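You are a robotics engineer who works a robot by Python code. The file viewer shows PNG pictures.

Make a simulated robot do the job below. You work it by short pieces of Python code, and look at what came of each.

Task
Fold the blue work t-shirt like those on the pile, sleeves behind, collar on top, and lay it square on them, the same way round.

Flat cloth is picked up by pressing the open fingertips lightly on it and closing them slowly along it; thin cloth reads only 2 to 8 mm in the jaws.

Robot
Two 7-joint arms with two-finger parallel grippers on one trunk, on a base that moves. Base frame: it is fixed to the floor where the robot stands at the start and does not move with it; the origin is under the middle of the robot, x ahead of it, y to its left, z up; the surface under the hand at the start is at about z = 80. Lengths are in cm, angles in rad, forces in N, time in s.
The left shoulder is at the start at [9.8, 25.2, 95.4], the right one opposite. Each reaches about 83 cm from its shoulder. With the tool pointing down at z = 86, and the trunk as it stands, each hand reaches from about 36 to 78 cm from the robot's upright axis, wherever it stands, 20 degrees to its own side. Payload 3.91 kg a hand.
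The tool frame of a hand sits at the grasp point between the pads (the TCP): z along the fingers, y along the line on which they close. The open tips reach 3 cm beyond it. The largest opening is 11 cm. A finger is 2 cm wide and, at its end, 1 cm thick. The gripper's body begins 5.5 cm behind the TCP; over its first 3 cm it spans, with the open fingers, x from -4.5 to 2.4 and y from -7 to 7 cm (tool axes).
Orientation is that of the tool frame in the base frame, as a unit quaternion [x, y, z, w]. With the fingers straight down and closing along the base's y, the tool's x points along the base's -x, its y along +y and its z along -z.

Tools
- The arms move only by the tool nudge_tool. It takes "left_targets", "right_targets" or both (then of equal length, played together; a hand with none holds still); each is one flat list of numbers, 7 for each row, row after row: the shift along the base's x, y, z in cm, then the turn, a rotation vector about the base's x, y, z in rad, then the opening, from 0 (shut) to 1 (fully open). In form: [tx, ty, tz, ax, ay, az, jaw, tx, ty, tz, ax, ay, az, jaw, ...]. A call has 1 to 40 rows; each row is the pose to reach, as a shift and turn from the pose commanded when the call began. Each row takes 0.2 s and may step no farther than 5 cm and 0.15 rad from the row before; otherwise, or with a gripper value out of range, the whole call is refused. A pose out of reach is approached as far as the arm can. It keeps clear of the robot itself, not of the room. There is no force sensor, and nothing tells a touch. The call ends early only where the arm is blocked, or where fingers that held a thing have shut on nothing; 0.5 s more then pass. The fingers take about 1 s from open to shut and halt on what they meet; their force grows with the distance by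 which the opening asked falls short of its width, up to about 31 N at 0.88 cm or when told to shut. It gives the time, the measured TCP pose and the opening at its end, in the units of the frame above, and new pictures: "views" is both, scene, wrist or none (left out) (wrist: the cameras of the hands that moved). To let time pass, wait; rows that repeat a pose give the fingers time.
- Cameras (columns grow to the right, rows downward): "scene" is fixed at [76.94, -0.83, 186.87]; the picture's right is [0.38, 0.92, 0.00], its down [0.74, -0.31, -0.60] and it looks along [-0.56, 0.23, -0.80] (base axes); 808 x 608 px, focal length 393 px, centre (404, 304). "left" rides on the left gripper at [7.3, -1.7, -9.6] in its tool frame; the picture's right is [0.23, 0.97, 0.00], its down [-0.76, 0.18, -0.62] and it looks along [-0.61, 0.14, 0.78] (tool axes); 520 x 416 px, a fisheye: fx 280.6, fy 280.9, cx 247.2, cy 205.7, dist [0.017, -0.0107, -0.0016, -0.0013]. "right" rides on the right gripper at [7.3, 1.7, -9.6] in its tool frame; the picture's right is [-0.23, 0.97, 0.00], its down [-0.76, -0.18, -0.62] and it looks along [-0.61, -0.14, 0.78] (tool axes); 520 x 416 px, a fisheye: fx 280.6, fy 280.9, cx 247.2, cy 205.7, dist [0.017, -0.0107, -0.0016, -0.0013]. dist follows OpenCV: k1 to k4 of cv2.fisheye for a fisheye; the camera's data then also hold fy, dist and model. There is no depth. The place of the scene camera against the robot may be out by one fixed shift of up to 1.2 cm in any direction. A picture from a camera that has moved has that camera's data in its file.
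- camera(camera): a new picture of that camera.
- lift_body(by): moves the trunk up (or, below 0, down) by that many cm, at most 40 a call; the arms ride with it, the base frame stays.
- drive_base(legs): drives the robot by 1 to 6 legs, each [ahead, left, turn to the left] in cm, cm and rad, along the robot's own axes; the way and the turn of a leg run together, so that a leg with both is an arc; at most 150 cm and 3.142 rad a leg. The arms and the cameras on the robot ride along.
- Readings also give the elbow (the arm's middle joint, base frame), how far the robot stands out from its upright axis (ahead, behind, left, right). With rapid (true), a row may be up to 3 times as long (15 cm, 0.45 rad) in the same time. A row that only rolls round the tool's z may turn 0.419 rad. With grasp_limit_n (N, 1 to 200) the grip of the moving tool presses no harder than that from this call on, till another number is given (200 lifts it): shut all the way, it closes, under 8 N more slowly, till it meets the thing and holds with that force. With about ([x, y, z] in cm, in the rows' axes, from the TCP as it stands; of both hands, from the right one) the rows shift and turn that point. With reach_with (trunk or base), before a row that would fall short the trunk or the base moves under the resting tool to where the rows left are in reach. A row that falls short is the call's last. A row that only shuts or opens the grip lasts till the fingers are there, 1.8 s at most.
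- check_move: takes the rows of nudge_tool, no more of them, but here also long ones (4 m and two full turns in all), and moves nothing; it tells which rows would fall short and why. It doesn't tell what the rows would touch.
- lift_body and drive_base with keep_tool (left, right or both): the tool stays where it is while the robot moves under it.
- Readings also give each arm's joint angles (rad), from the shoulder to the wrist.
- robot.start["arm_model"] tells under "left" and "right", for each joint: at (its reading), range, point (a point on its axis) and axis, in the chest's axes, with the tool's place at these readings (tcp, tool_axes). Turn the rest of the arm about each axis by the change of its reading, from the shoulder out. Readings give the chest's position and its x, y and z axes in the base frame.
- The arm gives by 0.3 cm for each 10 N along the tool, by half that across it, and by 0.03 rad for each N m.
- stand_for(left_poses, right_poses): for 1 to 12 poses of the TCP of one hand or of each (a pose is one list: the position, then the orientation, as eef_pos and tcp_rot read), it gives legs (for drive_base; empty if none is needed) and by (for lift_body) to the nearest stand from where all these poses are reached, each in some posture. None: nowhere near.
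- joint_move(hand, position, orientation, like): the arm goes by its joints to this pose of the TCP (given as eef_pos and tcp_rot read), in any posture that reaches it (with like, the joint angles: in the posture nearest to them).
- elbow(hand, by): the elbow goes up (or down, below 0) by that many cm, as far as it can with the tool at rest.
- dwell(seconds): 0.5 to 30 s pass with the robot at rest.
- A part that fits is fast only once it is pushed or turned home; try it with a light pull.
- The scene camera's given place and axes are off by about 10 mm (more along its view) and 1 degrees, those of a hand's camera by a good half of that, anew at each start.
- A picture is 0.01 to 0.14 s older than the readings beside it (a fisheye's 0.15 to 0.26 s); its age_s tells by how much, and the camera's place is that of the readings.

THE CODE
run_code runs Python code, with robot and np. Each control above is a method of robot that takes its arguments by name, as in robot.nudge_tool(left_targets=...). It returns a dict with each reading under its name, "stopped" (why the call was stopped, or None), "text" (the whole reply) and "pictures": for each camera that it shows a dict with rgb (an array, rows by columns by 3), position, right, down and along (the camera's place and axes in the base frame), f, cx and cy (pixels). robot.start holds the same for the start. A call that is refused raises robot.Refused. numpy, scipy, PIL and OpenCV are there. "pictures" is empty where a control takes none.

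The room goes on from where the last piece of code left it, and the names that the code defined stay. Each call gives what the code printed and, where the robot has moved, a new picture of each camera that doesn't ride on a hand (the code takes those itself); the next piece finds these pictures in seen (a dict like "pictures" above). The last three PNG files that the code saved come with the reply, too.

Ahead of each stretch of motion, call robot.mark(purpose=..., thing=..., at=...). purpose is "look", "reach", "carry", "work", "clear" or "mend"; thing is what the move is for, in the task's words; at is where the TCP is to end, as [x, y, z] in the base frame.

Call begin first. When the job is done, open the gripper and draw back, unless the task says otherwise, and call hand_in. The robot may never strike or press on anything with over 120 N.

Request:
begin()

```text
The code runs in /workdir/runs/start0.
t: 0.0
left_eef_pos: [39.96, 28.26, 112.07]
left_tcp_rot: [-0.001, 1.0, 0.0, 0.002]
left_gripper_width: 11.02
left_joint angles: [0.511, 2.433, 0.773, 1.702, 2.513, -1.808, 0.679]
left_elbow: [15.99, 45.29, 121.4]
right_eef_pos: [40.33, -15.03, 111.0]
right_tcp_rot: [-0.001, 1.0, 0.003, 0.003]
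right_gripper_width: 11.02
right_joint angles: [2.939, 0.574, -1.368, 1.686, -0.859, 2.009, -1.803]
right_elbow: [32.0, -40.8, 114.89]
trunk travel left (down, up): [-21.3, 30.1]
robot x, y, heading: [0.01, 0.09, -0.0]
stands out: [45.0, 32.0, 54.0, 48.0]
chest position: [8.2, -0.02, 96.7]
chest axes: [[0.7857, 0.0, -0.6186], [0.0, 1.0, 0.0], [0.6186, 0.0, 0.7857]]
at 0 s; pictures: scene
```

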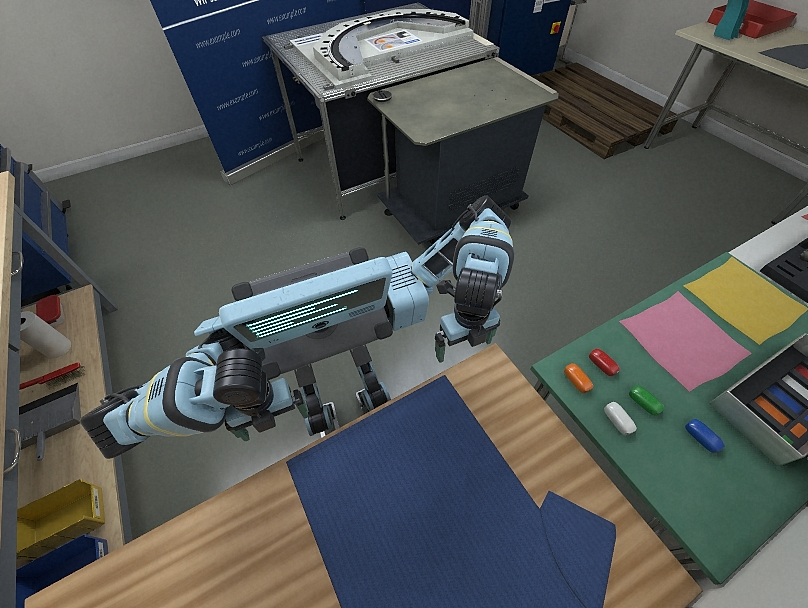

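```python
from PIL import Image
import cv2
print(robot.start.keys())
print(robot.start['text'])
P={}
for c in ['scene','left','right']:
    r=robot.camera(camera=c)
    p=r['pictures'][c]; P[c]=p
    print(c,{k:v for k,v in p.items() if k!='rgb'})
    im=Image.fromarray(p['rgb']); im.resize((im.width*2,im.height*2),Image.LANCZOS).save(f'{c}.png')
print(robot.start['arm_model'])
```

```text
dict_keys(['stopped', 'text', 't', 'left_eef_pos', 'left_tcp_rot', 'left_gripper_width', 'left_joint angles', 'left_elbow', 'right_eef_pos', 'right_tcp_rot', 'right_gripper_width', 'right_joint angles', 'right_elbow', 'trunk travel left (down, up)', 'robot x, y, heading', 'stands out', 'chest position', 'chest axes', 'pictures', 'arm_model'])
t: 0.0
left_eef_pos: [39.96, 28.26, 112.07]
left_tcp_rot: [-0.001, 1.0, 0.0, 0.002]
left_gripper_width: 11.02
left_joint angles: [0.511, 2.433, 0.773, 1.702, 2.513, -1.808, 0.679]
left_elbow: [15.99, 45.29, 121.4]
right_eef_pos: [40.33, -15.03, 111.0]
right_tcp_rot: [-0.001, 1.0, 0.003, 0.003]
right_gripper_width: 11.02
right_joint angles: [2.939, 0.574, -1.368, 1.686, -0.859, 2.009, -1.803]
right_elbow: [32.0, -40.8, 114.89]
trunk travel left (down, up): [-21.3, 30.1]
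robot x, y, heading: [0.01, 0.09, -0.0]
stands out: [45.0, 32.0, 54.0, 48.0]
chest position: [8.2, -0.02, 96.7]
chest axes: [[0.7857, 0.0, -0.6186], [0.0, 1.0, 0.0], [0.6186, 0.0, 0.7857]]
scene {'position': array([ 76.94,  -0.83, 186.87]), 'right': array([0.3834, 0.9236, 0.    ]), 'down': array([ 0.7366, -0.3058, -0.6033]), 'along': array([-0.5572,  0.2313, -0.7975]), 'f': 393.2, 'cx': 404.0, 'cy': 304.0, 'age_s': 0.059}
left {'position': array([ 32.67,  26.54, 121.62]), 'right': array([-2.282e-01,  9.736e-01, -7.000e-04]), 'down': array([0.7598, 0.1786, 0.6251]), 'along': array([ 0.6087,  0.1422, -0.7805]), 'f': 280.6, 'cx': 247.2, 'cy': 205.7, 'fy': 280.9, 'dist': array([ 0.017 , -0.0107, -0.0016, -0.0013]), 'model': 'fisheye', 'age_s': 0.169}
right {'position': array([ 33.07, -13.4 , 120.47]), 'right': array([0.2248, 0.9744, 0.0068]), 'down': array([ 0.758 , -0.1792,  0.6272]), 'along': array([ 0.6123, -0.1359, -0.7788]), 'f': 280.6, 'cx': 247.2, 'cy': 205.7, 'fy': 280.9, 'dist': array([ 0.017 , -0.0107, -0.0016, -0.0013]), 'model': 'fisheye', 'age_s': 0.195}
{'left': {'at': [0.51138, 2.43247, 0.77318, 1.70117, 2.51345, -1.80816, 0.67963], 'range': [[-1.15192, 2.96706], [-0.40143, 2.56563], [-2.56563, 2.56563], [0.03491, 2.51327], [-2.86234, 2.86234], [-2.00713, 2.00713], [-3.00197, 3.00197]], 'point': [[2.0, 18.2, 0.0], [2.0, 25.2, 0.0], [-1.71, 31.7, 6.61], [-9.16, 45.28, 24.27], [-5.71, 41.01, 32.96], [3.61, 28.26, 46.63], [7.03, 28.27, 42.32]], 'axis': [[0.0, -1.0, 0.0], [0.8721, 0.0, 0.4894], [0.3714, -0.6511, -0.6619], [0.8371, 0.5432, -0.0646], [-0.4465, 0.6102, -0.6544], [-0.4916, -0.7784, -0.3904], [-0.6217, -0.0002, 0.7833]], 'slides': [False, False, False, False, False, False, False], 'tcp': [15.43, 28.27, 31.75], 'tool_axes': [[-0.7833, -0.001, -0.6217],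 [-0.0009, 1.0, -0.0004], [0.6217, 0.0002, -0.7833]]}, 'right': {'at': [2.93861, 0.57474, -1.36904, 1.68529, -0.85818, 2.0094, -1.80275], 'range': [[-1.15192, 2.96706], [-0.40143, 2.56563], [-2.56563, 2.56563], [0.03491, 2.51327], [-2.86234, 2.86234], [-2.00713, 2.00713], [-3.00197, 3.00197]], 'point': [[2.0, -18.2, 0.0], [2.0, -25.2, 0.0], [3.69, -30.63, 8.21], [7.36, -40.82, 29.05], [6.78, -33.52, 36.25], [4.53, -15.16, 45.96], [7.96, -15.12, 41.66]], 'axis': [[0.0, -1.0, 0.0], [0.9795, 0.0, -0.2015], [0.1692, -0.5436, 0.8222], [-0.9816, -0.1683, 0.0907], [-0.1078, 0.8791, 0.4644], [-0.7612, 0.2275, -0.6073], [0.6247, 0.0059, -0.7809]], 'slides': [False, False, False, False, False, False, False], 'tcp': [16.39, -15.04, 31.12], 'tool_axes': [[-0.7809, -0.0024, -0.6247], [-0.0056, 1.0, 0.0031], [0.6247, 0.0059, -0.7809]]}}
at 0 s; pictures: scene.png, left.png, right.png
```

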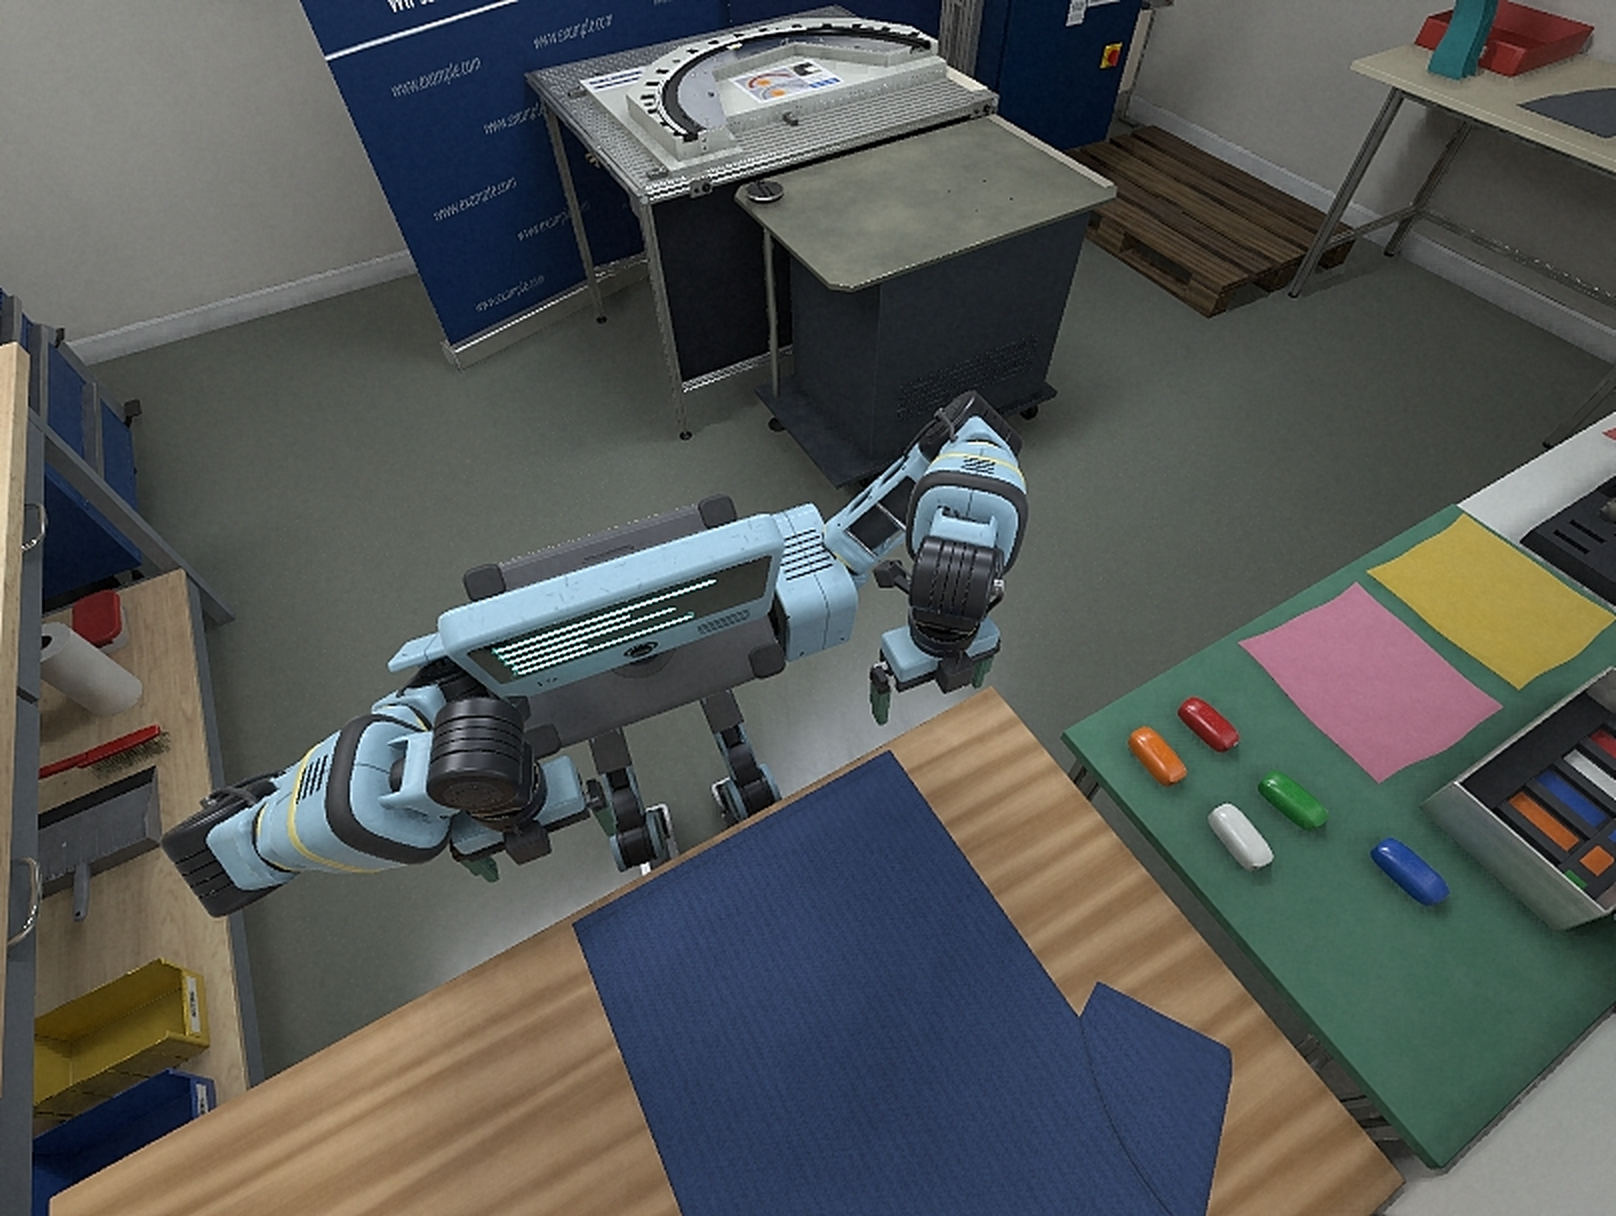

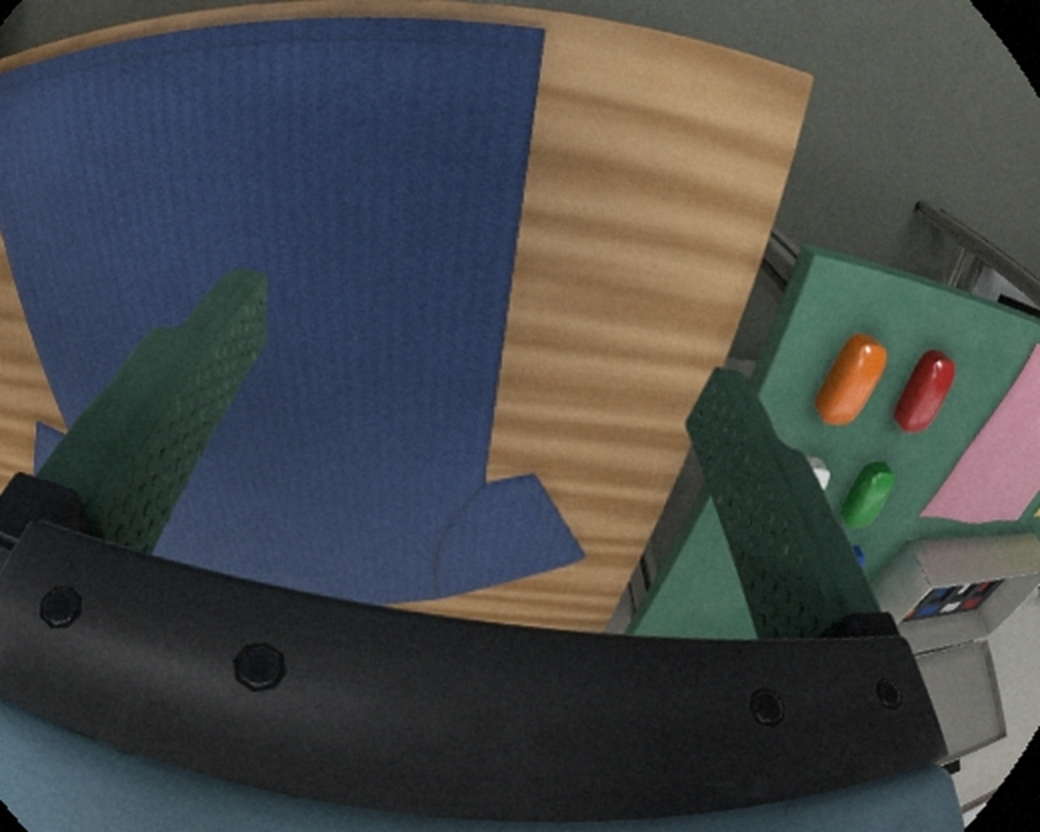

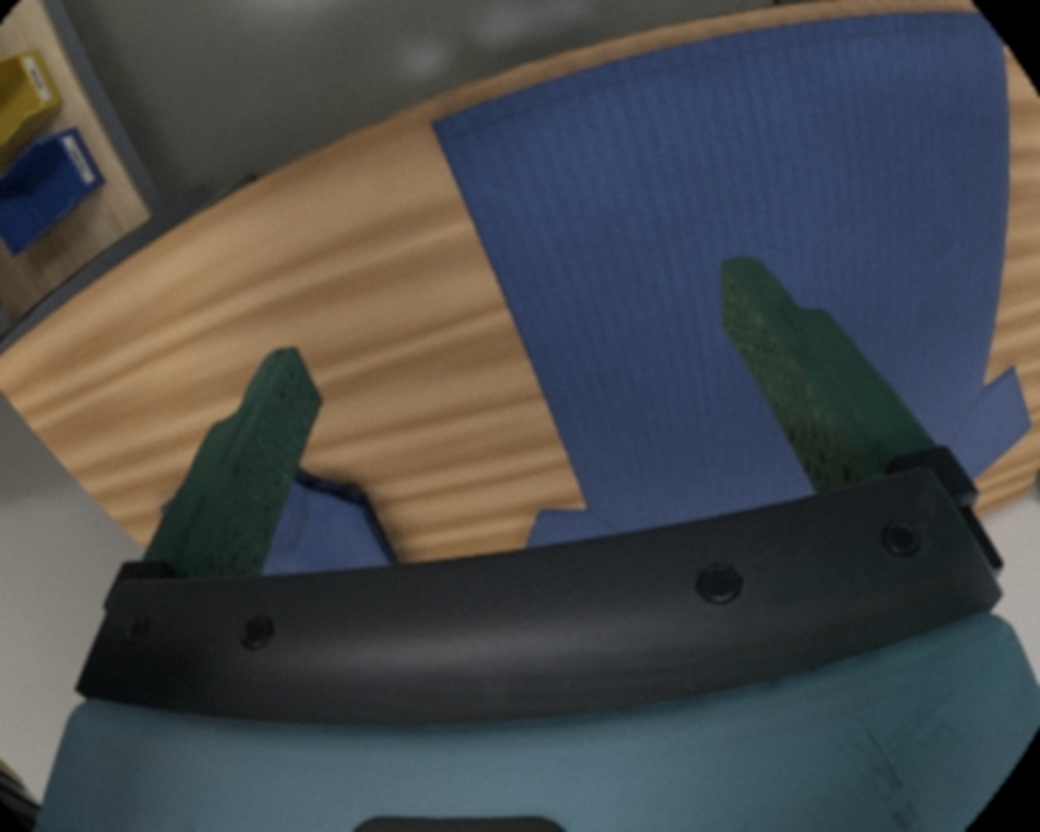

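```python
from PIL import ImageDraw
from scipy.spatial.transform import Rotation as Rot
def project(p, X):
    X=np.asarray(X,float)
    d=X-np.asarray(p['position'])
    x=d@np.asarray(p['right']); y=d@np.asarray(p['down']); z=d@np.asarray(p['along'])
    if p.get('model')=='fisheye':
        r=np.hypot(x,y); th=np.arctan2(r,z); k=p['dist']
        td=th*(1+k[0]*th**2+k[1]*th**4+k[2]*th**6+k[3]*th**8)
        s=td/np.maximum(r,1e-9)
        u=p['f']*x*s+p['cx']; v=p['fy']*y*s+p['cy']
        bad=th>1.35
    else:
        u=p['f']*x/z+p['cx']; v=p['f']*y/z+p['cy']; bad=z<=0
    u=np.where(bad,-1e4,u); v=np.where(bad,-1e4,v)
    return np.stack([u,v],-1)
def ray(p,u,v):
    if p.get('model')=='fisheye':
        a=(u-p['cx'])/p['f']; b=(v-p['cy'])/p['fy']; td=np.hypot(a,b); k=p['dist']; th=td
        for i in range(20):
            th=td/(1+k[0]*th**2+k[1]*th**4+k[2]*th**6+k[3]*th**8)
        s=np.sin(th)/max(td,1e-9); l=np.array([a*s,b*s,np.cos(th)])
    else:
        l=np.array([(u-p['cx'])/p['f'],(v-p['cy'])/p['f'],1.])
    d=l[0]*np.asarray(p['right'])+l[1]*np.asarray(p['down'])+l[2]*np.asarray(p['along'])
    return d/np.linalg.norm(d)
def onplane(p,u,v,z=80):
    d=ray(p,u,v); o=np.asarray(p['position']); return o+d*(z-o[2])/d[2]
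def tri(obs):
    A=np.zeros((3,3)); b=np.zeros(3)
    for p,u,v in obs:
        d=ray(p,u,v); M=np.eye(3)-np.outer(d,d); A+=M; b+=M@np.asarray(p['position'])
    X=np.linalg.solve(A,b)
    return X,[np.round(project(p,X)-[u,v],1) for p,u,v in obs]
def ortho(p,z=80,xr=(25,135),yr=(-90,70),s=8,grid=10,name=None,gain=1.0):
    # picture up = +x, picture left = +y
    xs=xr[1]-(np.arange(int((xr[1]-xr[0])*s))+.5)/s; ys=yr[1]-(np.arange(int((yr[1]-yr[0])*s))+.5)/s
    XX,YY=np.meshgrid(xs,ys,indexing='ij')
    uv=project(p,np.stack([XX,YY,np.full_like(XX,z)],-1)).astype(np.float32)
    im=cv2.remap(p['rgb'],uv[...,0],uv[...,1],cv2.INTER_CUBIC)
    im=np.clip(im.astype(float)*gain,0,255).astype(np.uint8)
    I=Image.fromarray(im)
    if grid:
        D=ImageDraw.Draw(I,'RGBA')
        for x in range(int(np.ceil(xr[0]/grid)*grid),int(xr[1])+1,grid):
            r=(xr[1]-x)*s; D.line([(0,r),(I.width,r)],fill=(255,255,255,70)); D.text((2,r-11),str(x),fill=(255,255,0,255))
        for y in range(int(np.ceil(yr[0]/grid)*grid),int(yr[1])+1,grid):
            c=(yr[1]-y)*s; D.line([(c,0),(c,I.height)],fill=(255,255,255,70)); D.text((c+2,2),str(y),fill=(255,255,0,255))
    if name: I.save(name)
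    return I
for c in P: ortho(P[c],name=f'o_{c}.png')
P0=dict(P)
print(tri([(P['scene'],445,376),(P['left'],272.5,14.5)]))
print(tri([(P['scene'],287,462.5),(P['right'],216,61.5)]))
print(tri([(P['scene'],549.5,491),(P['left'],267.5,237),(P['right'],507,183.5)]))
print(tri([(P['scene'],616,525),(P['left'],292.5,278),(P['right'],515,213)]))
print(tri([(P['scene'],495.5,343.5),(P['left'],406,38)]))
```

```text
(array([32.06188494, 30.30966205, 80.95543338]), [array([-2.1, -0.2]), array([3.3, 3. ])])
(array([ 38.61529325, -18.37795783,  80.3326007 ]), [array([-1.8,  0.7]), array([ 3.2, -1.1])])
(array([70.61954599, 40.01064108, 82.08805412]), [array([-1.7,  0.7]), array([2.1, 1.3]), array([-0.1, -0.2])])
(array([82.81664514, 49.99753189, 81.80991325]), [array([-2.3,  1.3]), array([2.5, 0.7]), array([0. , 0.4])])
(array([27.65775404, 50.95449762, 79.242696  ]), [array([-0.7,  0.7]), array([1.9, 0.5])])
at 0 s; pictures: o_scene.png, o_left.png, o_right.png
```

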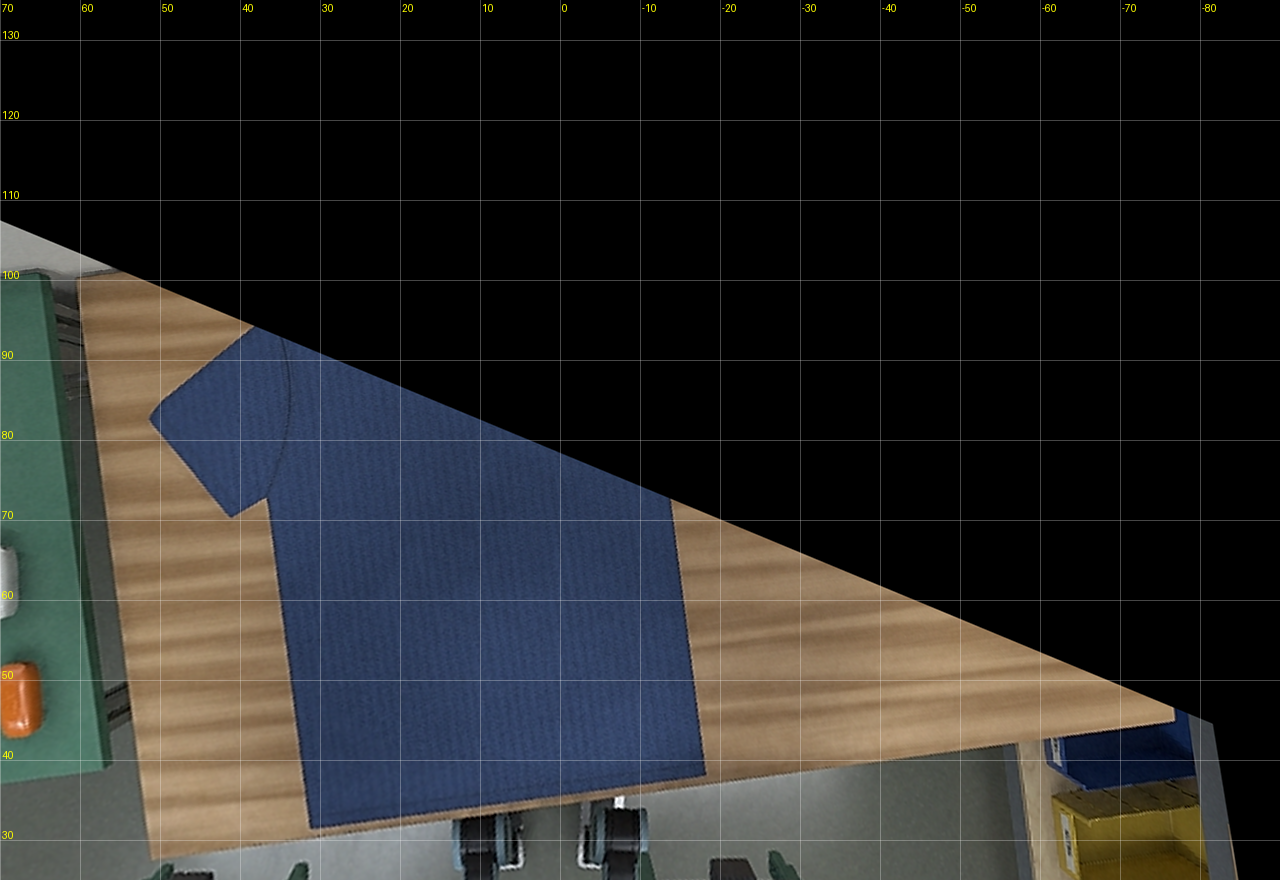

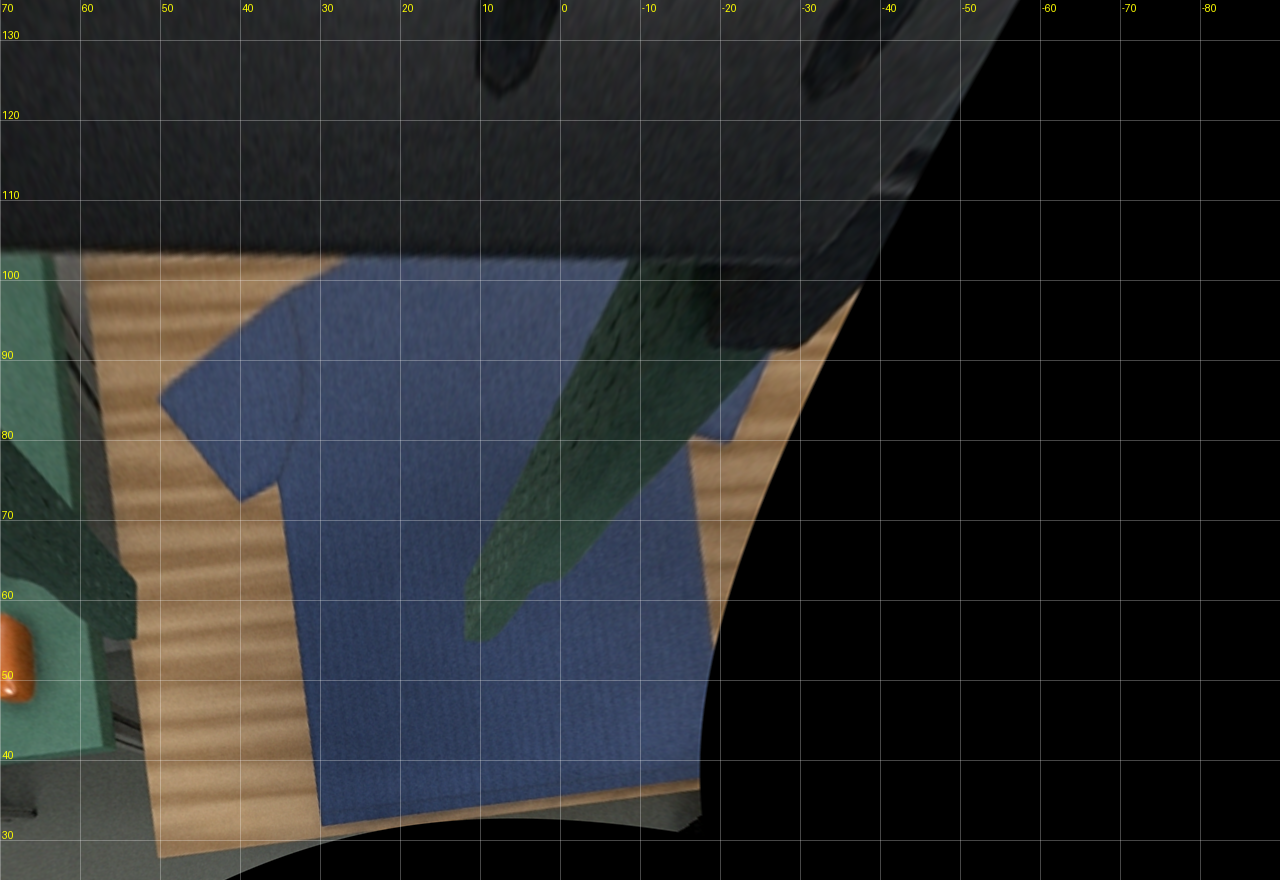

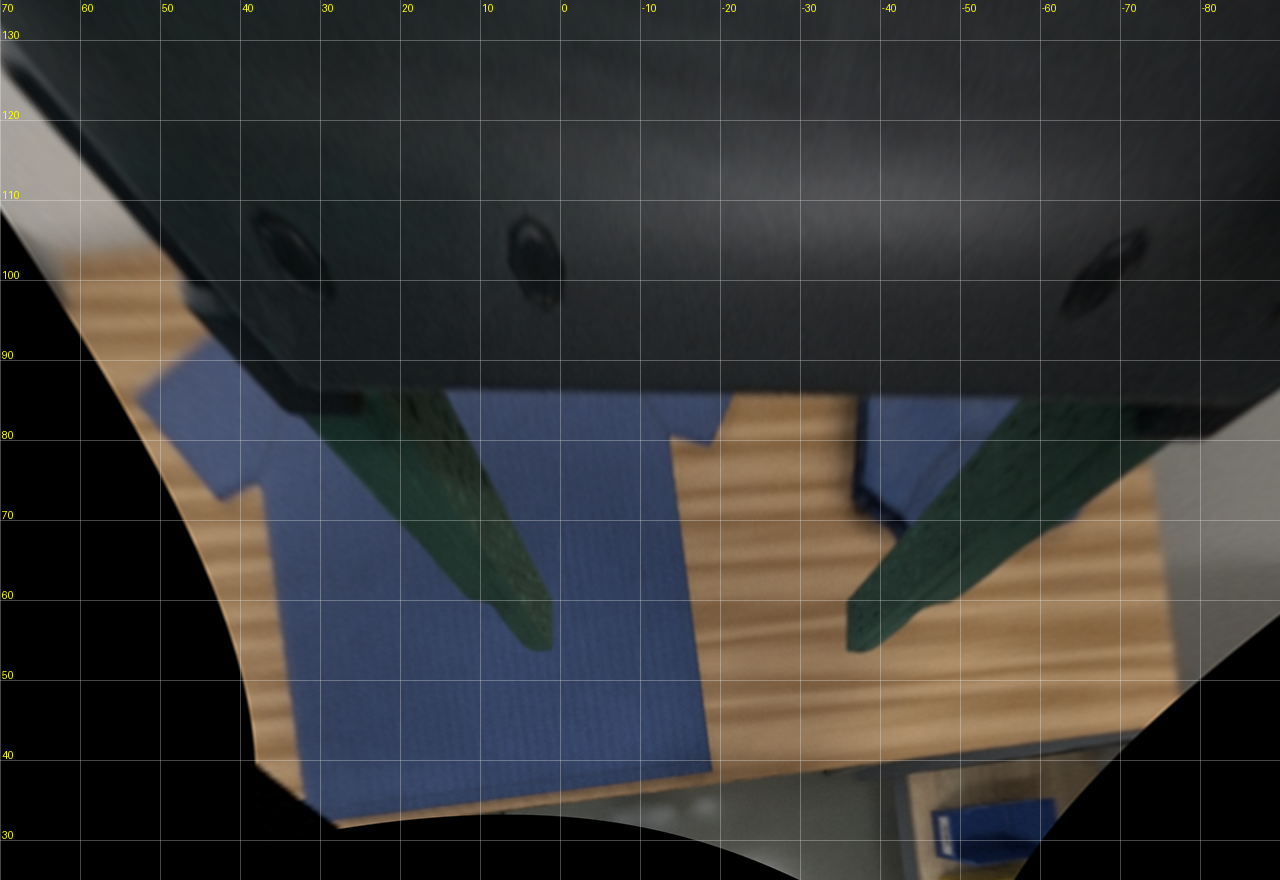

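```python
def quat(yaw=0,tilt=0,roll=0):
    # yaw about base z, tilt: fingers point forward (+) about the closing axis
    R=Rot.from_euler('z',yaw)*Rot.from_euler('x',roll)*Rot.from_euler('y',-tilt)*Rot.from_quat([0,1,0,0])
    return R.as_quat()
def pose(x,y,z,yaw=0,tilt=0): return [x,y,z]+[float(a) for a in quat(yaw,tilt)]
print(Rot.from_quat(quat(0,0.5)).as_matrix())
for lp,rp in [([pose(42,-15,83)],[pose(92,-22,83)]),([pose(42,-15,83)],[pose(92,-22,83,0,.5)]),
              ([pose(100,25,83)],[pose(103,5,83)]),([pose(100,25,83,0,.5)],[pose(103,5,83,0,.5)]),
              ([pose(42,-15,83),pose(40,7,83)],[pose(92,-22,83,0,.5),pose(88,22,83,0,.5)])]:
    try:
        r=robot.stand_for(left_poses=lp,right_poses=rp); print(r['text'])
    except Exception as e: print('E',e)
r=robot.check_move(right_targets=[18,-22,12,0,0,0,1]); print(r['text'])
r=robot.check_move(right_targets=[50,-7,-28,0,-.5,0,1]); print(r['text'])
im=Image.fromarray(P['scene']['rgb']).crop((170,220,470,480)); im.resize((1200,1040),Image.LANCZOS).save('a.png')
im=Image.fromarray(P['right']['rgb']).crop((60,200,240,310)); im.resize((1260,770),Image.LANCZOS).save('b.png')
```

```text
[[-0.87758256  0.          0.47942554]
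 [ 0.          1.          0.        ]
 [-0.47942554  0.         -0.87758256]]
legs: [[22.5, -22.5, 0.0], [0.0, 0.0, 1.047]]
by: 20.0
legs: [[15.0, -15.0, 0.0], [0.0, 0.0, 0.524]]
by: 10.0
legs: None
by: None
legs: None
by: None
legs: None
by: None
right hand would fall short: row 1 (row 1: joint 1, 6 at its end (1 is at the shoulder); short by 29.7 cm and 0.0 rad; the last pose is in reach with the trunk moved by 10.0 cm; with reach_with the robot looks for a place from which the rows are in reach)
right hand would fall short: row 1 (row 1: joint 7 at its end (1 is at the shoulder); short by 11.0 cm and 0.105 rad; no clear posture reaches the last pose from here; it does with the base 20.0 cm ahead and 0.0 to the left; with reach_with the robot looks for a place from which the rows are in reach)
at 0 s; pictures: scene, a.png, b.png
```

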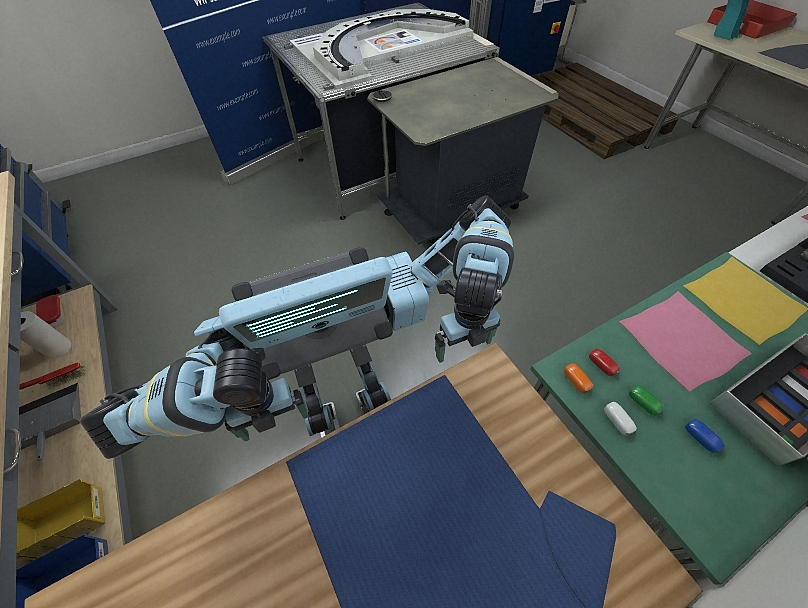

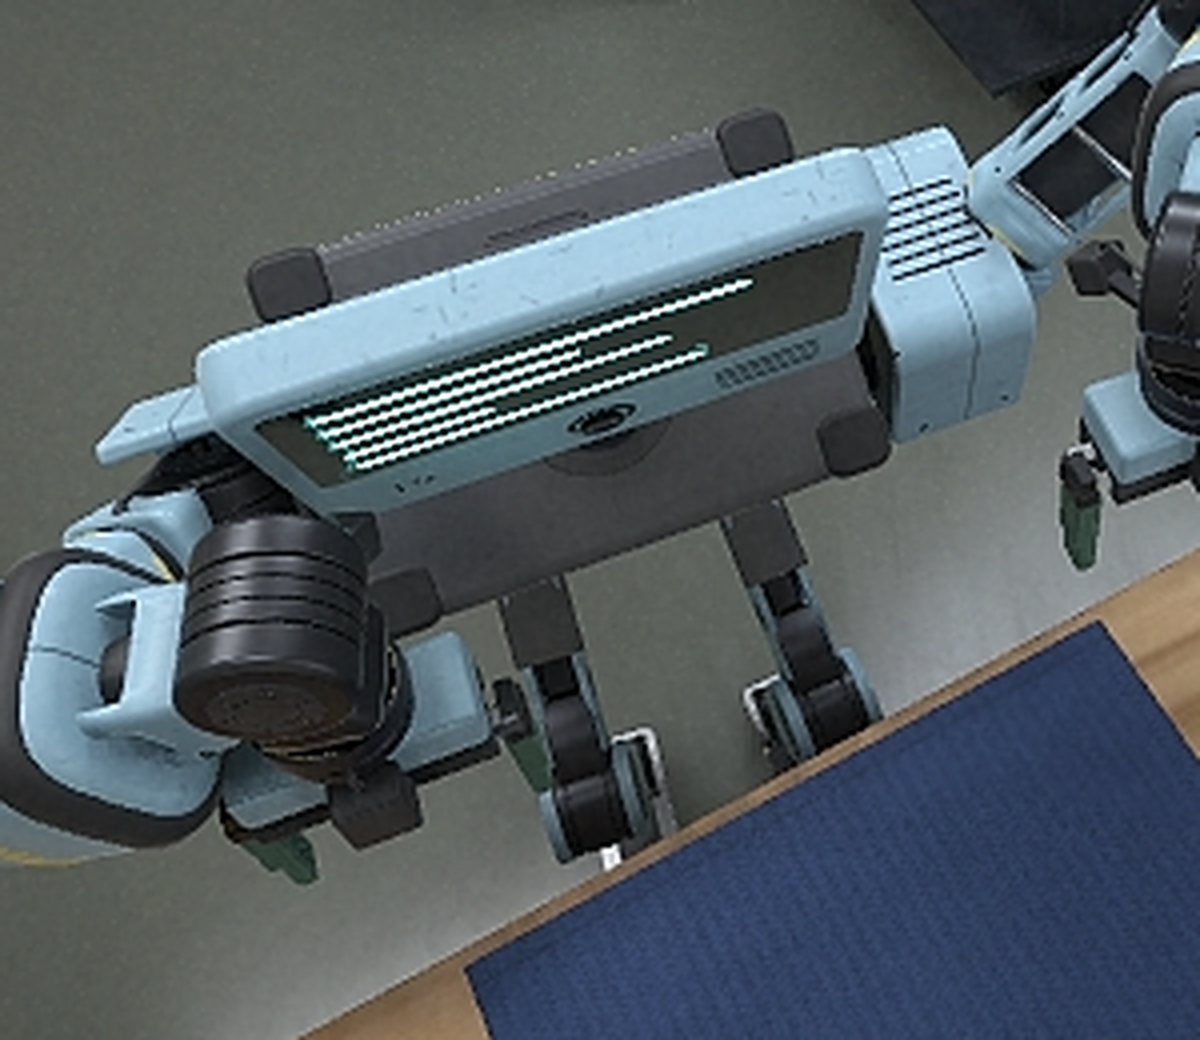

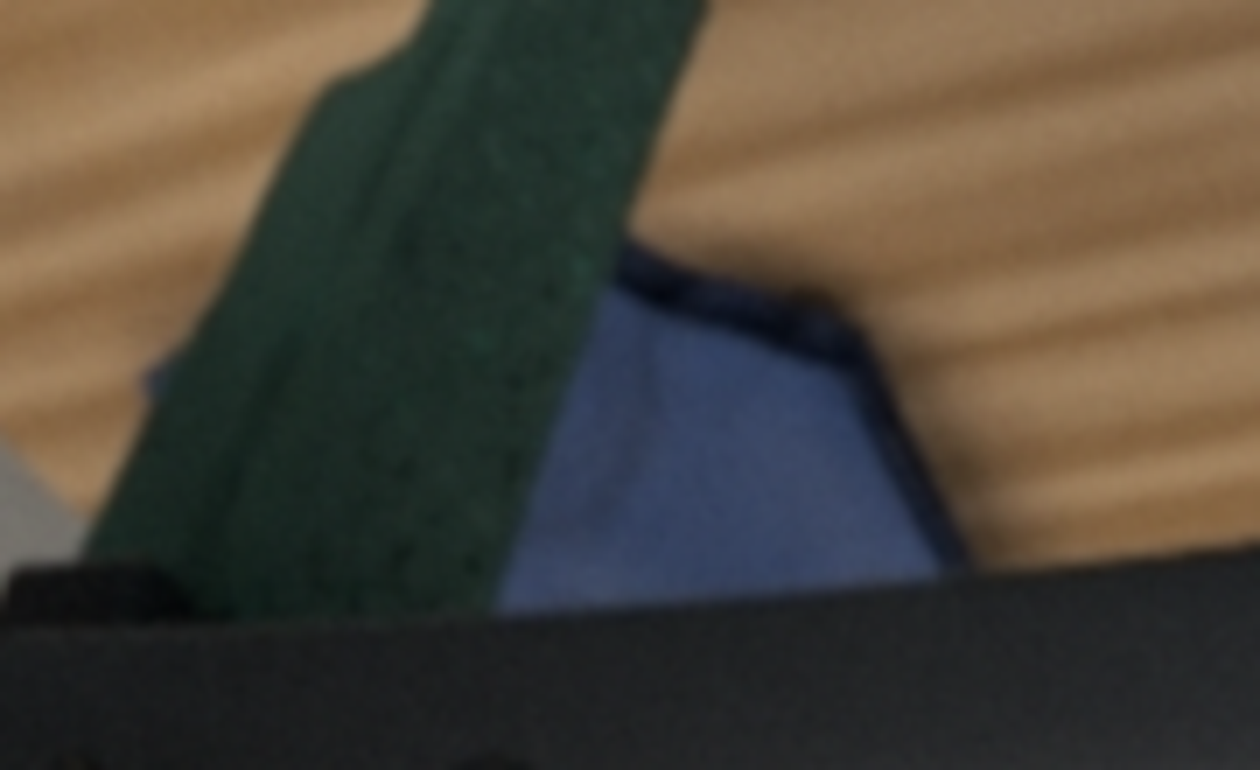

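```python
import time
for x in [70,80,90,95,100,105,110,120]:
  for tilt in [0,.5]:
    r=robot.stand_for(left_poses=[pose(x,25,83,0,tilt)]); print(x,tilt,'one',r['legs'],r['by'],end=' | ')
    r=robot.stand_for(left_poses=[pose(x,25,83,0,tilt)],right_poses=[pose(x+3,0,83,0,tilt)]); print('two',r['legs'],r['by'])
r=robot.stand_for(left_poses=[pose(-80,25,83,np.pi,0)]); print(r['text'])
r=robot.stand_for(left_poses=[pose(-120,25,83,np.pi,0)]); print(r['text'])
r=robot.stand_for(left_poses=[pose(0,120,83,np.pi/2,0)]); print(r['text'])
```

```text
70 0 one [[15.0, 0.0, 0.0]] 0.0 | two [[15.0, 7.5, 0.0]] 0.0
70 0.5 one [] 0.0 | two [[7.5, 7.5, 0.0]] 0.0
80 0 one [[15.0, 0.0, 0.0], [0.0, 0.0, -0.262]] 0.0 | two [[30.0, 7.5, 0.0]] 20.0
80 0.5 one [[15.0, 0.0, 0.0]] 0.0 | two [[15.0, 15.0, 0.0]] 0.0
90 0 one [[22.5, 0.0, 0.0], [0.0, 0.0, -0.524]] 20.0 | two None None
90 0.5 one [[15.0, 0.0, 0.0], [0.0, 0.0, -0.262]] 0.0 | two [[30.0, 7.5, 0.0]] 20.0
95 0 one [[22.5, 0.0, 0.0], [0.0, 0.0, -0.524]] 20.0 | two None None
95 0.5 one [[22.5, 0.0, 0.0], [0.0, 0.0, -0.262]] 10.0 | two [[30.0, 7.5, 0.0]] 20.0
100 0 one [[15.0, 7.5, 0.0], [0.0, 0.0, -1.047]] 10.0 | two None None
100 0.5 one [[15.0, 7.5, 0.0], [0.0, 0.0, -1.047]] 10.0 | two None None
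105 0 one None None | two None None
105 0.5 one [[15.0, 7.5, 0.0], [0.0, 0.0, -1.047]] 10.0 | two None None
110 0 one None None | two None None
110 0.5 one None None | two None None
120 0 one None None | two None None
120 0.5 one None None | two None None
legs: [[-37.5, 0.0, 0.0]]
by: 10.0
legs: [[-82.5, 0.0, 0.0]]
by: 0.0
legs: [[0.0, 45.0, 0.0]]
by: 0.0
at 0 s; pictures: scene
```

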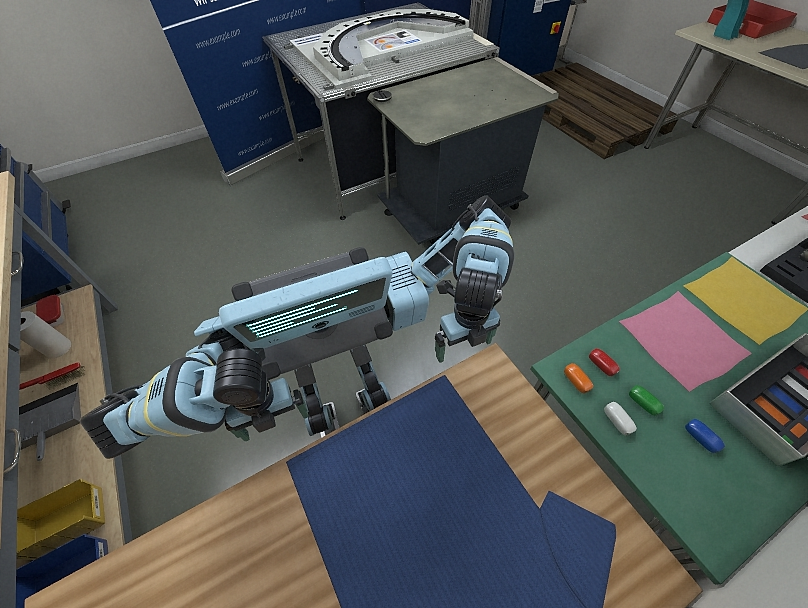

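```python
robot.mark(purpose="reach",thing="blue work t-shirt",at=[40.3,-15,131])
r=robot.lift_body(by=20); print(r['text']); last=r
def snap(cams=('left','right'),save=True):
    out={}
    for c in cams:
        p=robot.camera(camera=c)['pictures'][c]; out[c]=p
        if save:
            im=Image.fromarray(p['rgb']); im.resize((im.width*2,im.height*2),Image.LANCZOS).save(f'{c}.png')
    return out
P1=snap(save=False)
ortho(P1['left'],name='o_left.png'); ortho(P1['right'],name='o_right.png')
im=Image.fromarray(P1['right']['rgb']); im.resize((im.width*2,im.height*2),Image.LANCZOS).save('right.png')
```

```text
t: 3.0
left_eef_pos: [40.09, 28.26, 131.96]
left_tcp_rot: [0.0, 1.0, 0.0, 0.001]
left_gripper_width: 11.02
left_joint angles: [0.227, 2.522, 0.717, 1.571, 2.519, -1.78, 0.578]
left_elbow: [14.41, 42.89, 142.11]
right_eef_pos: [40.44, -15.03, 130.91]
right_tcp_rot: [-0.002, 1.0, 0.003, 0.003]
right_gripper_width: 11.02
right_joint angles: [2.724, 0.534, -1.449, 1.553, -0.915, 2.009, -1.932]
right_elbow: [28.71, -39.6, 135.0]
trunk travel left (down, up): [-41.3, 10.1]
robot x, y, heading: [0.02, 0.09, -0.0]
stands out: [46.0, 28.0, 51.0, 46.0]
chest position: [4.25, 0.01, 115.93]
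chest axes: [[0.9029, 0.0, -0.4298], [0.0, 1.0, 0.0], [0.4298, 0.0, 0.9029]]
at 3 s; pictures: scene, o_left.png, o_right.png, right.png
```

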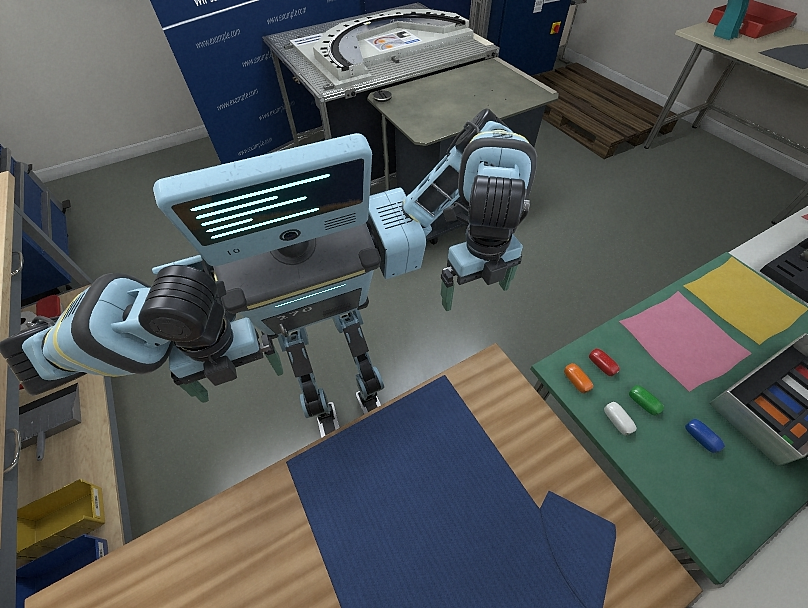

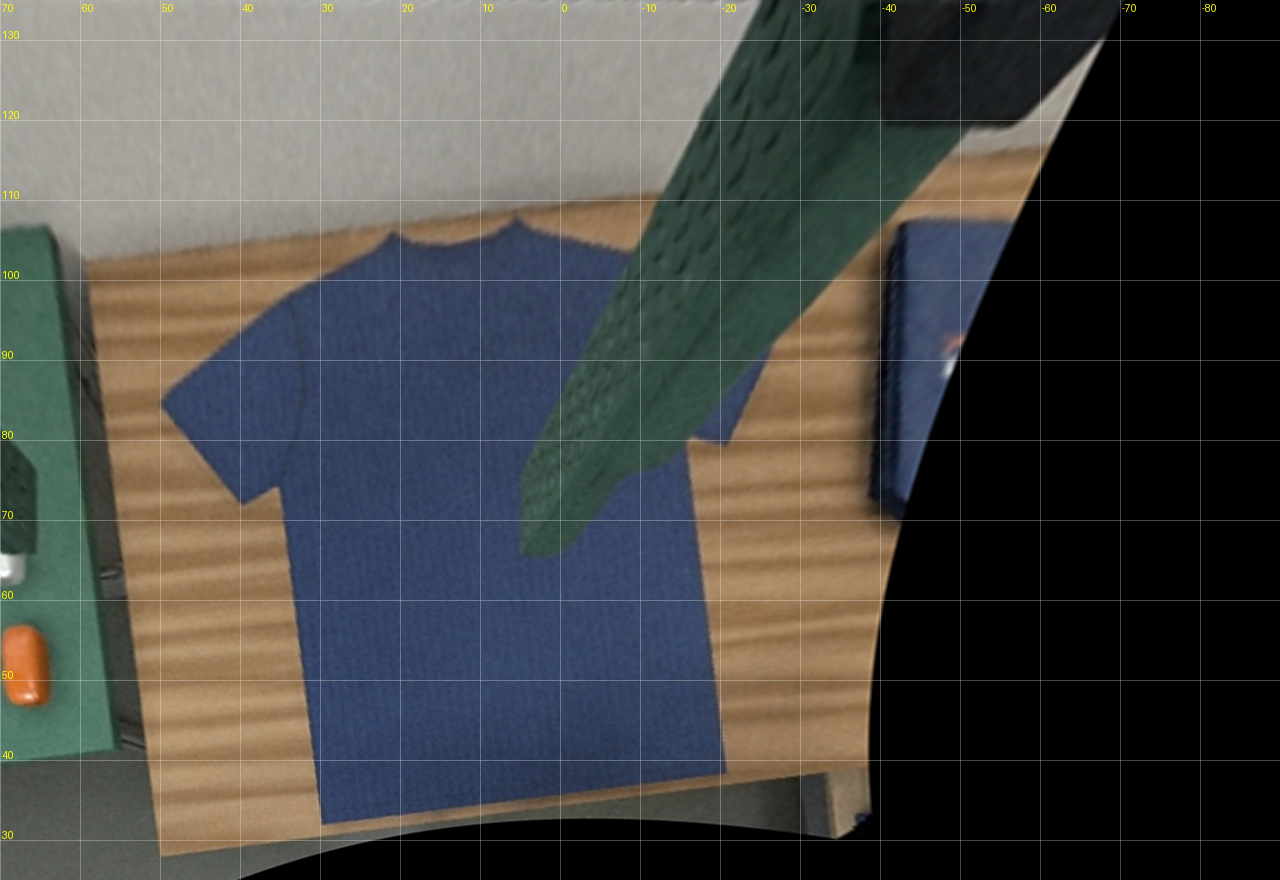

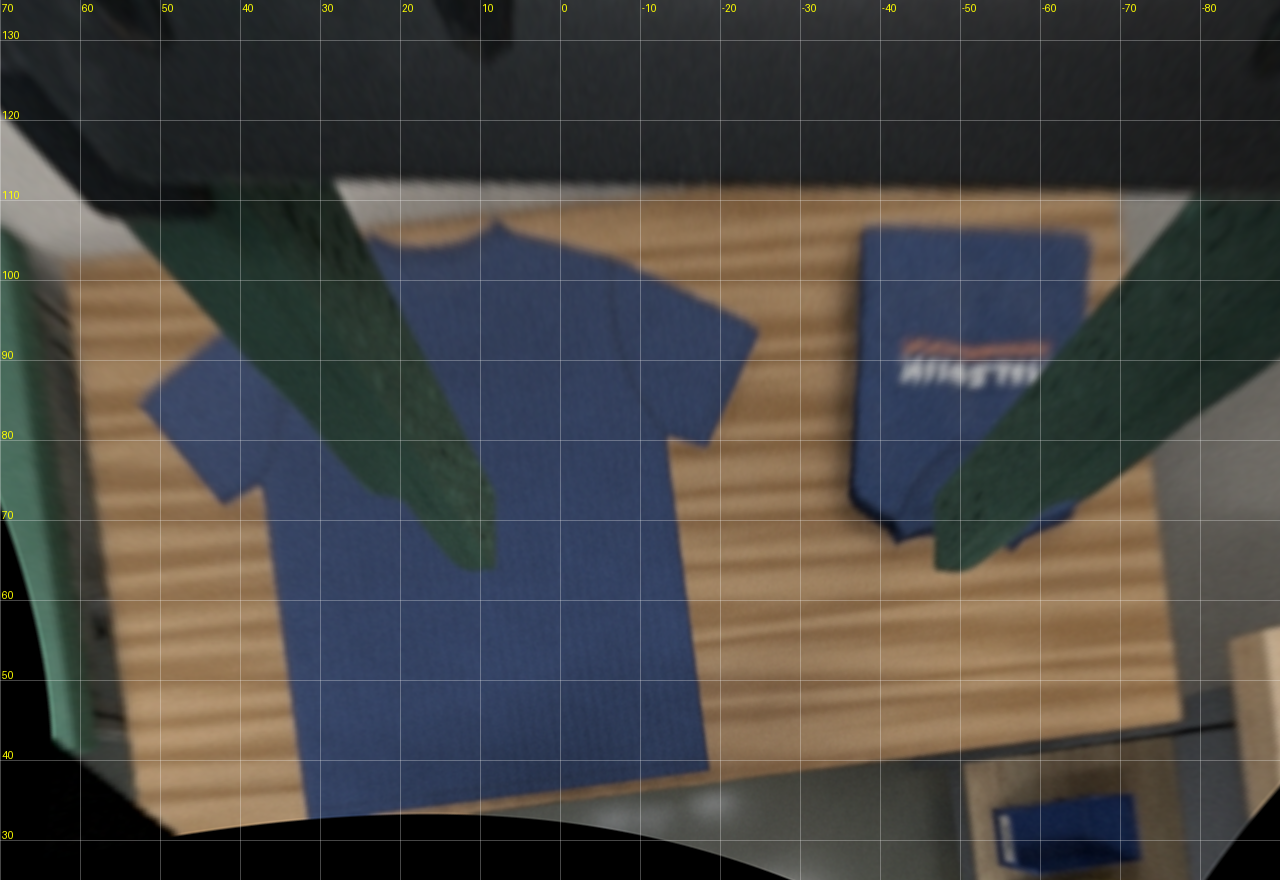

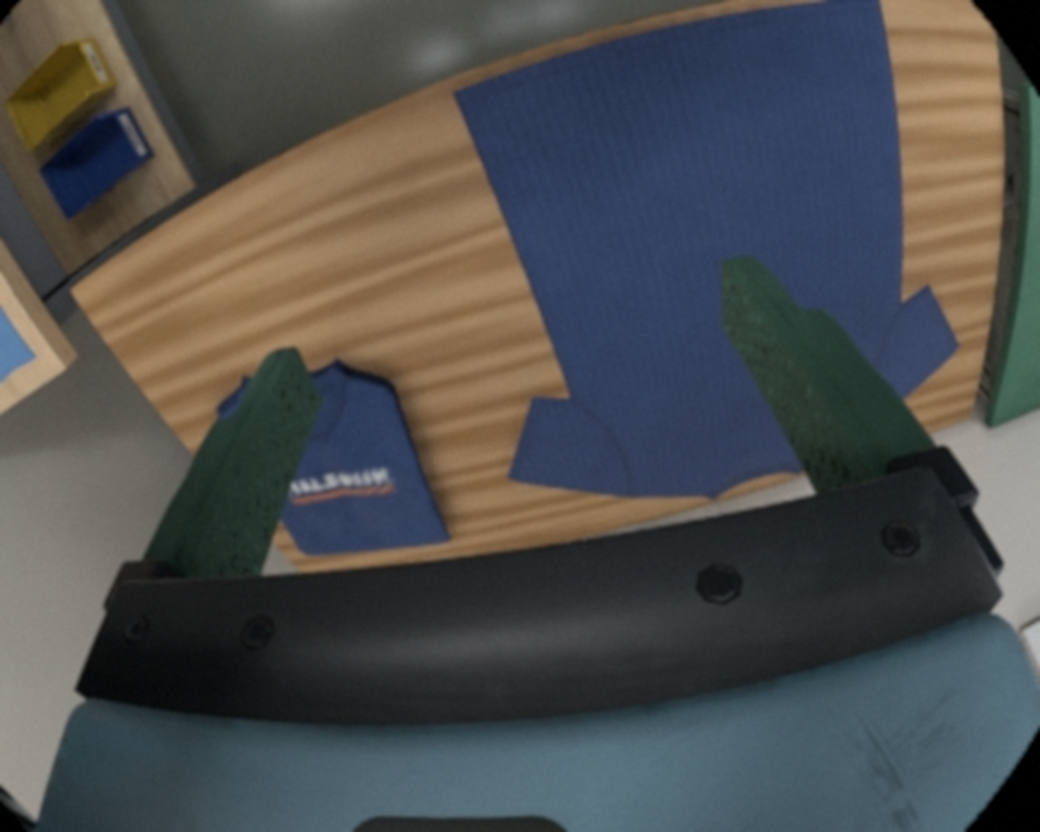

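```python
from scipy.optimize import least_squares
def opx(p,c,r,z=80,xr=(25,135),yr=(-90,70),s=8):
    return project(p,[xr[1]-r/s,yr[1]-c/s,z])
F={
 ('scene',0):dict(hemL=(310,829),hemR=(705.5,775),apL=(266.5,498),slL=(231,518),suL=(148.5,418.5),tNL=(151,859),tFL=(76,278),tNR=(1175,721)),
 ('left',0):dict(hemL=(321.5,826),apL=(277.5,482),slL=(241,502),suL=(158,400),tNL=(158,858),slR=(732,443)),
 ('right',0):dict(hemR=(712,771),apR=(669,436),slR=(711,447),apL=(261,485),slL=(221,501),suL=(136,400)),
 ('left',1):dict(hemL=(321,825),hemR=(726,772),apL=(278,486),slL=(242,505),suL=(161,403),nL=(393,232),nR=(516,217),slR=(727,446),tNL=(161,855),tFL=(87,262)),
 ('right',1):dict(hemR=(710,769),apR=(667,436),slR=(708,447),suR=(759,329),nR=(498,221),apL=(262,486),slL=(224,503),suL=(141,403),tNR=(1183,720),tFL=(64,263)),
}
PP={0:P0,1:P1}
OBS=[(c,PP[i][c],n,opx(PP[i][c],*v)) for (c,i),d in F.items() for n,v in d.items()]
def corr(p,e):
    B=np.stack([p['right'],p['down'],p['along']],1)
    B2=B@Rot.from_rotvec(e[3:]).as_matrix(); q=dict(p)
    q['position']=np.asarray(p['position'])+B@e[:3]; q['right'],q['down'],q['along']=B2.T
    return q
def bundle(OBS,zprior=(80,.5)):
    names=sorted({o[2] for o in OBS}); cams=['scene','left','right']
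    x0=np.zeros(19+2*len(names)); x0[18]=80
    for c,p,n,uv in OBS: x0[19+2*names.index(n):][:2]=onplane(p,*uv)[:2]
    sig=np.array([.7,.7,1,.012,.012,.012]+[.4,.4,.4,.008,.008,.008]*2)
    def f(x):
        res=[]
        for c,p,n,uv in OBS:
            k=cams.index(c); q=corr(p,x[6*k:6*k+6]); j=19+2*names.index(n)
            res+=list((project(q,[x[j],x[j+1],x[18]])-uv)/.6)
        return np.r_[res,x[:18]/sig,(x[18]-zprior[0])/zprior[1]]
    s=least_squares(f,x0); x=s.x
    print('rms px',np.sqrt(np.mean(s.fun[:2*len(OBS)]**2))*.6,'z',x[18])
    return {c:x[6*k:6*k+6] for k,c in enumerate(cams)},{n:x[19+2*j:21+2*j] for j,n in enumerate(names)}
E,PT=bundle(OBS)
print({k:np.round(v,3) for k,v in E.items()})
O=(PT['hemL']+PT['hemR'])/2; vv=PT['hemL']-PT['hemR']; vv/=np.linalg.norm(vv); uu=np.array([vv[1],-vv[0]]); TH=np.arctan2(uu[1],uu[0])
print('O',O,'TH',TH,np.degrees(TH))
def toS(p): d=np.asarray(p)[:2]-O; return np.array([d@uu,d@vv])
def toB(u,v): return O+u*uu+v*vv
for n,p in PT.items(): print(n,np.round(p,1),np.round(toS(p),1))
ortho(corr(P1['right'],E['right']),z=83,xr=(55,115),yr=(-75,-25),s=16,grid=5,name='a.png',gain=1.5)
ortho(corr(P1['left'],E['left']),z=83,xr=(55,115),yr=(-75,-25),s=16,grid=5,name='b.png',gain=1.5)
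ortho(corr(P0['right'],E['right']),z=83,xr=(55,115),yr=(-75,-25),s=16,grid=5,name='c.png',gain=1.5)
```

```text
rms px 0.29684211109957853 z 80.5976329931128
{'scene': array([ 0.121,  0.115, -0.902,  0.   , -0.009,  0.008]), 'left': array([ 0.172, -0.301,  0.512,  0.006,  0.003, -0.002]), 'right': array([-0.212, -0.026, -0.163,  0.003, -0.011, -0.007])}
O [34.86438356  5.17876269] TH 0.1331971697754454 7.631635671220513
apL [72.9 35.3] [41.7 24.8]
apR [ 79.3 -14.3] [ 41.5 -25.2]
hemL [31.5 29.9] [-0. 25.]
hemR [ 38.2 -19.6] [ -0. -25.]
nL [103.7  21.4] [70.4  7. ]
nR [105.6   6.4] [70.2 -8.1]
slL [70.6 39.7] [40.  29.5]
slR [ 78.  -19.4] [ 39.4 -30.1]
suL [82.8 49.8] [53.5 37.8]
suR [ 92.6 -25.7] [ 53.2 -38.3]
tFL [100.2  58.8] [71.9 44.5]
tNL [27.7 49.7] [-1.2 45.1]
tNR [ 44.6 -79. ] [ -1.6 -84.7]
at 3 s; pictures: a.png, b.png, c.png
```

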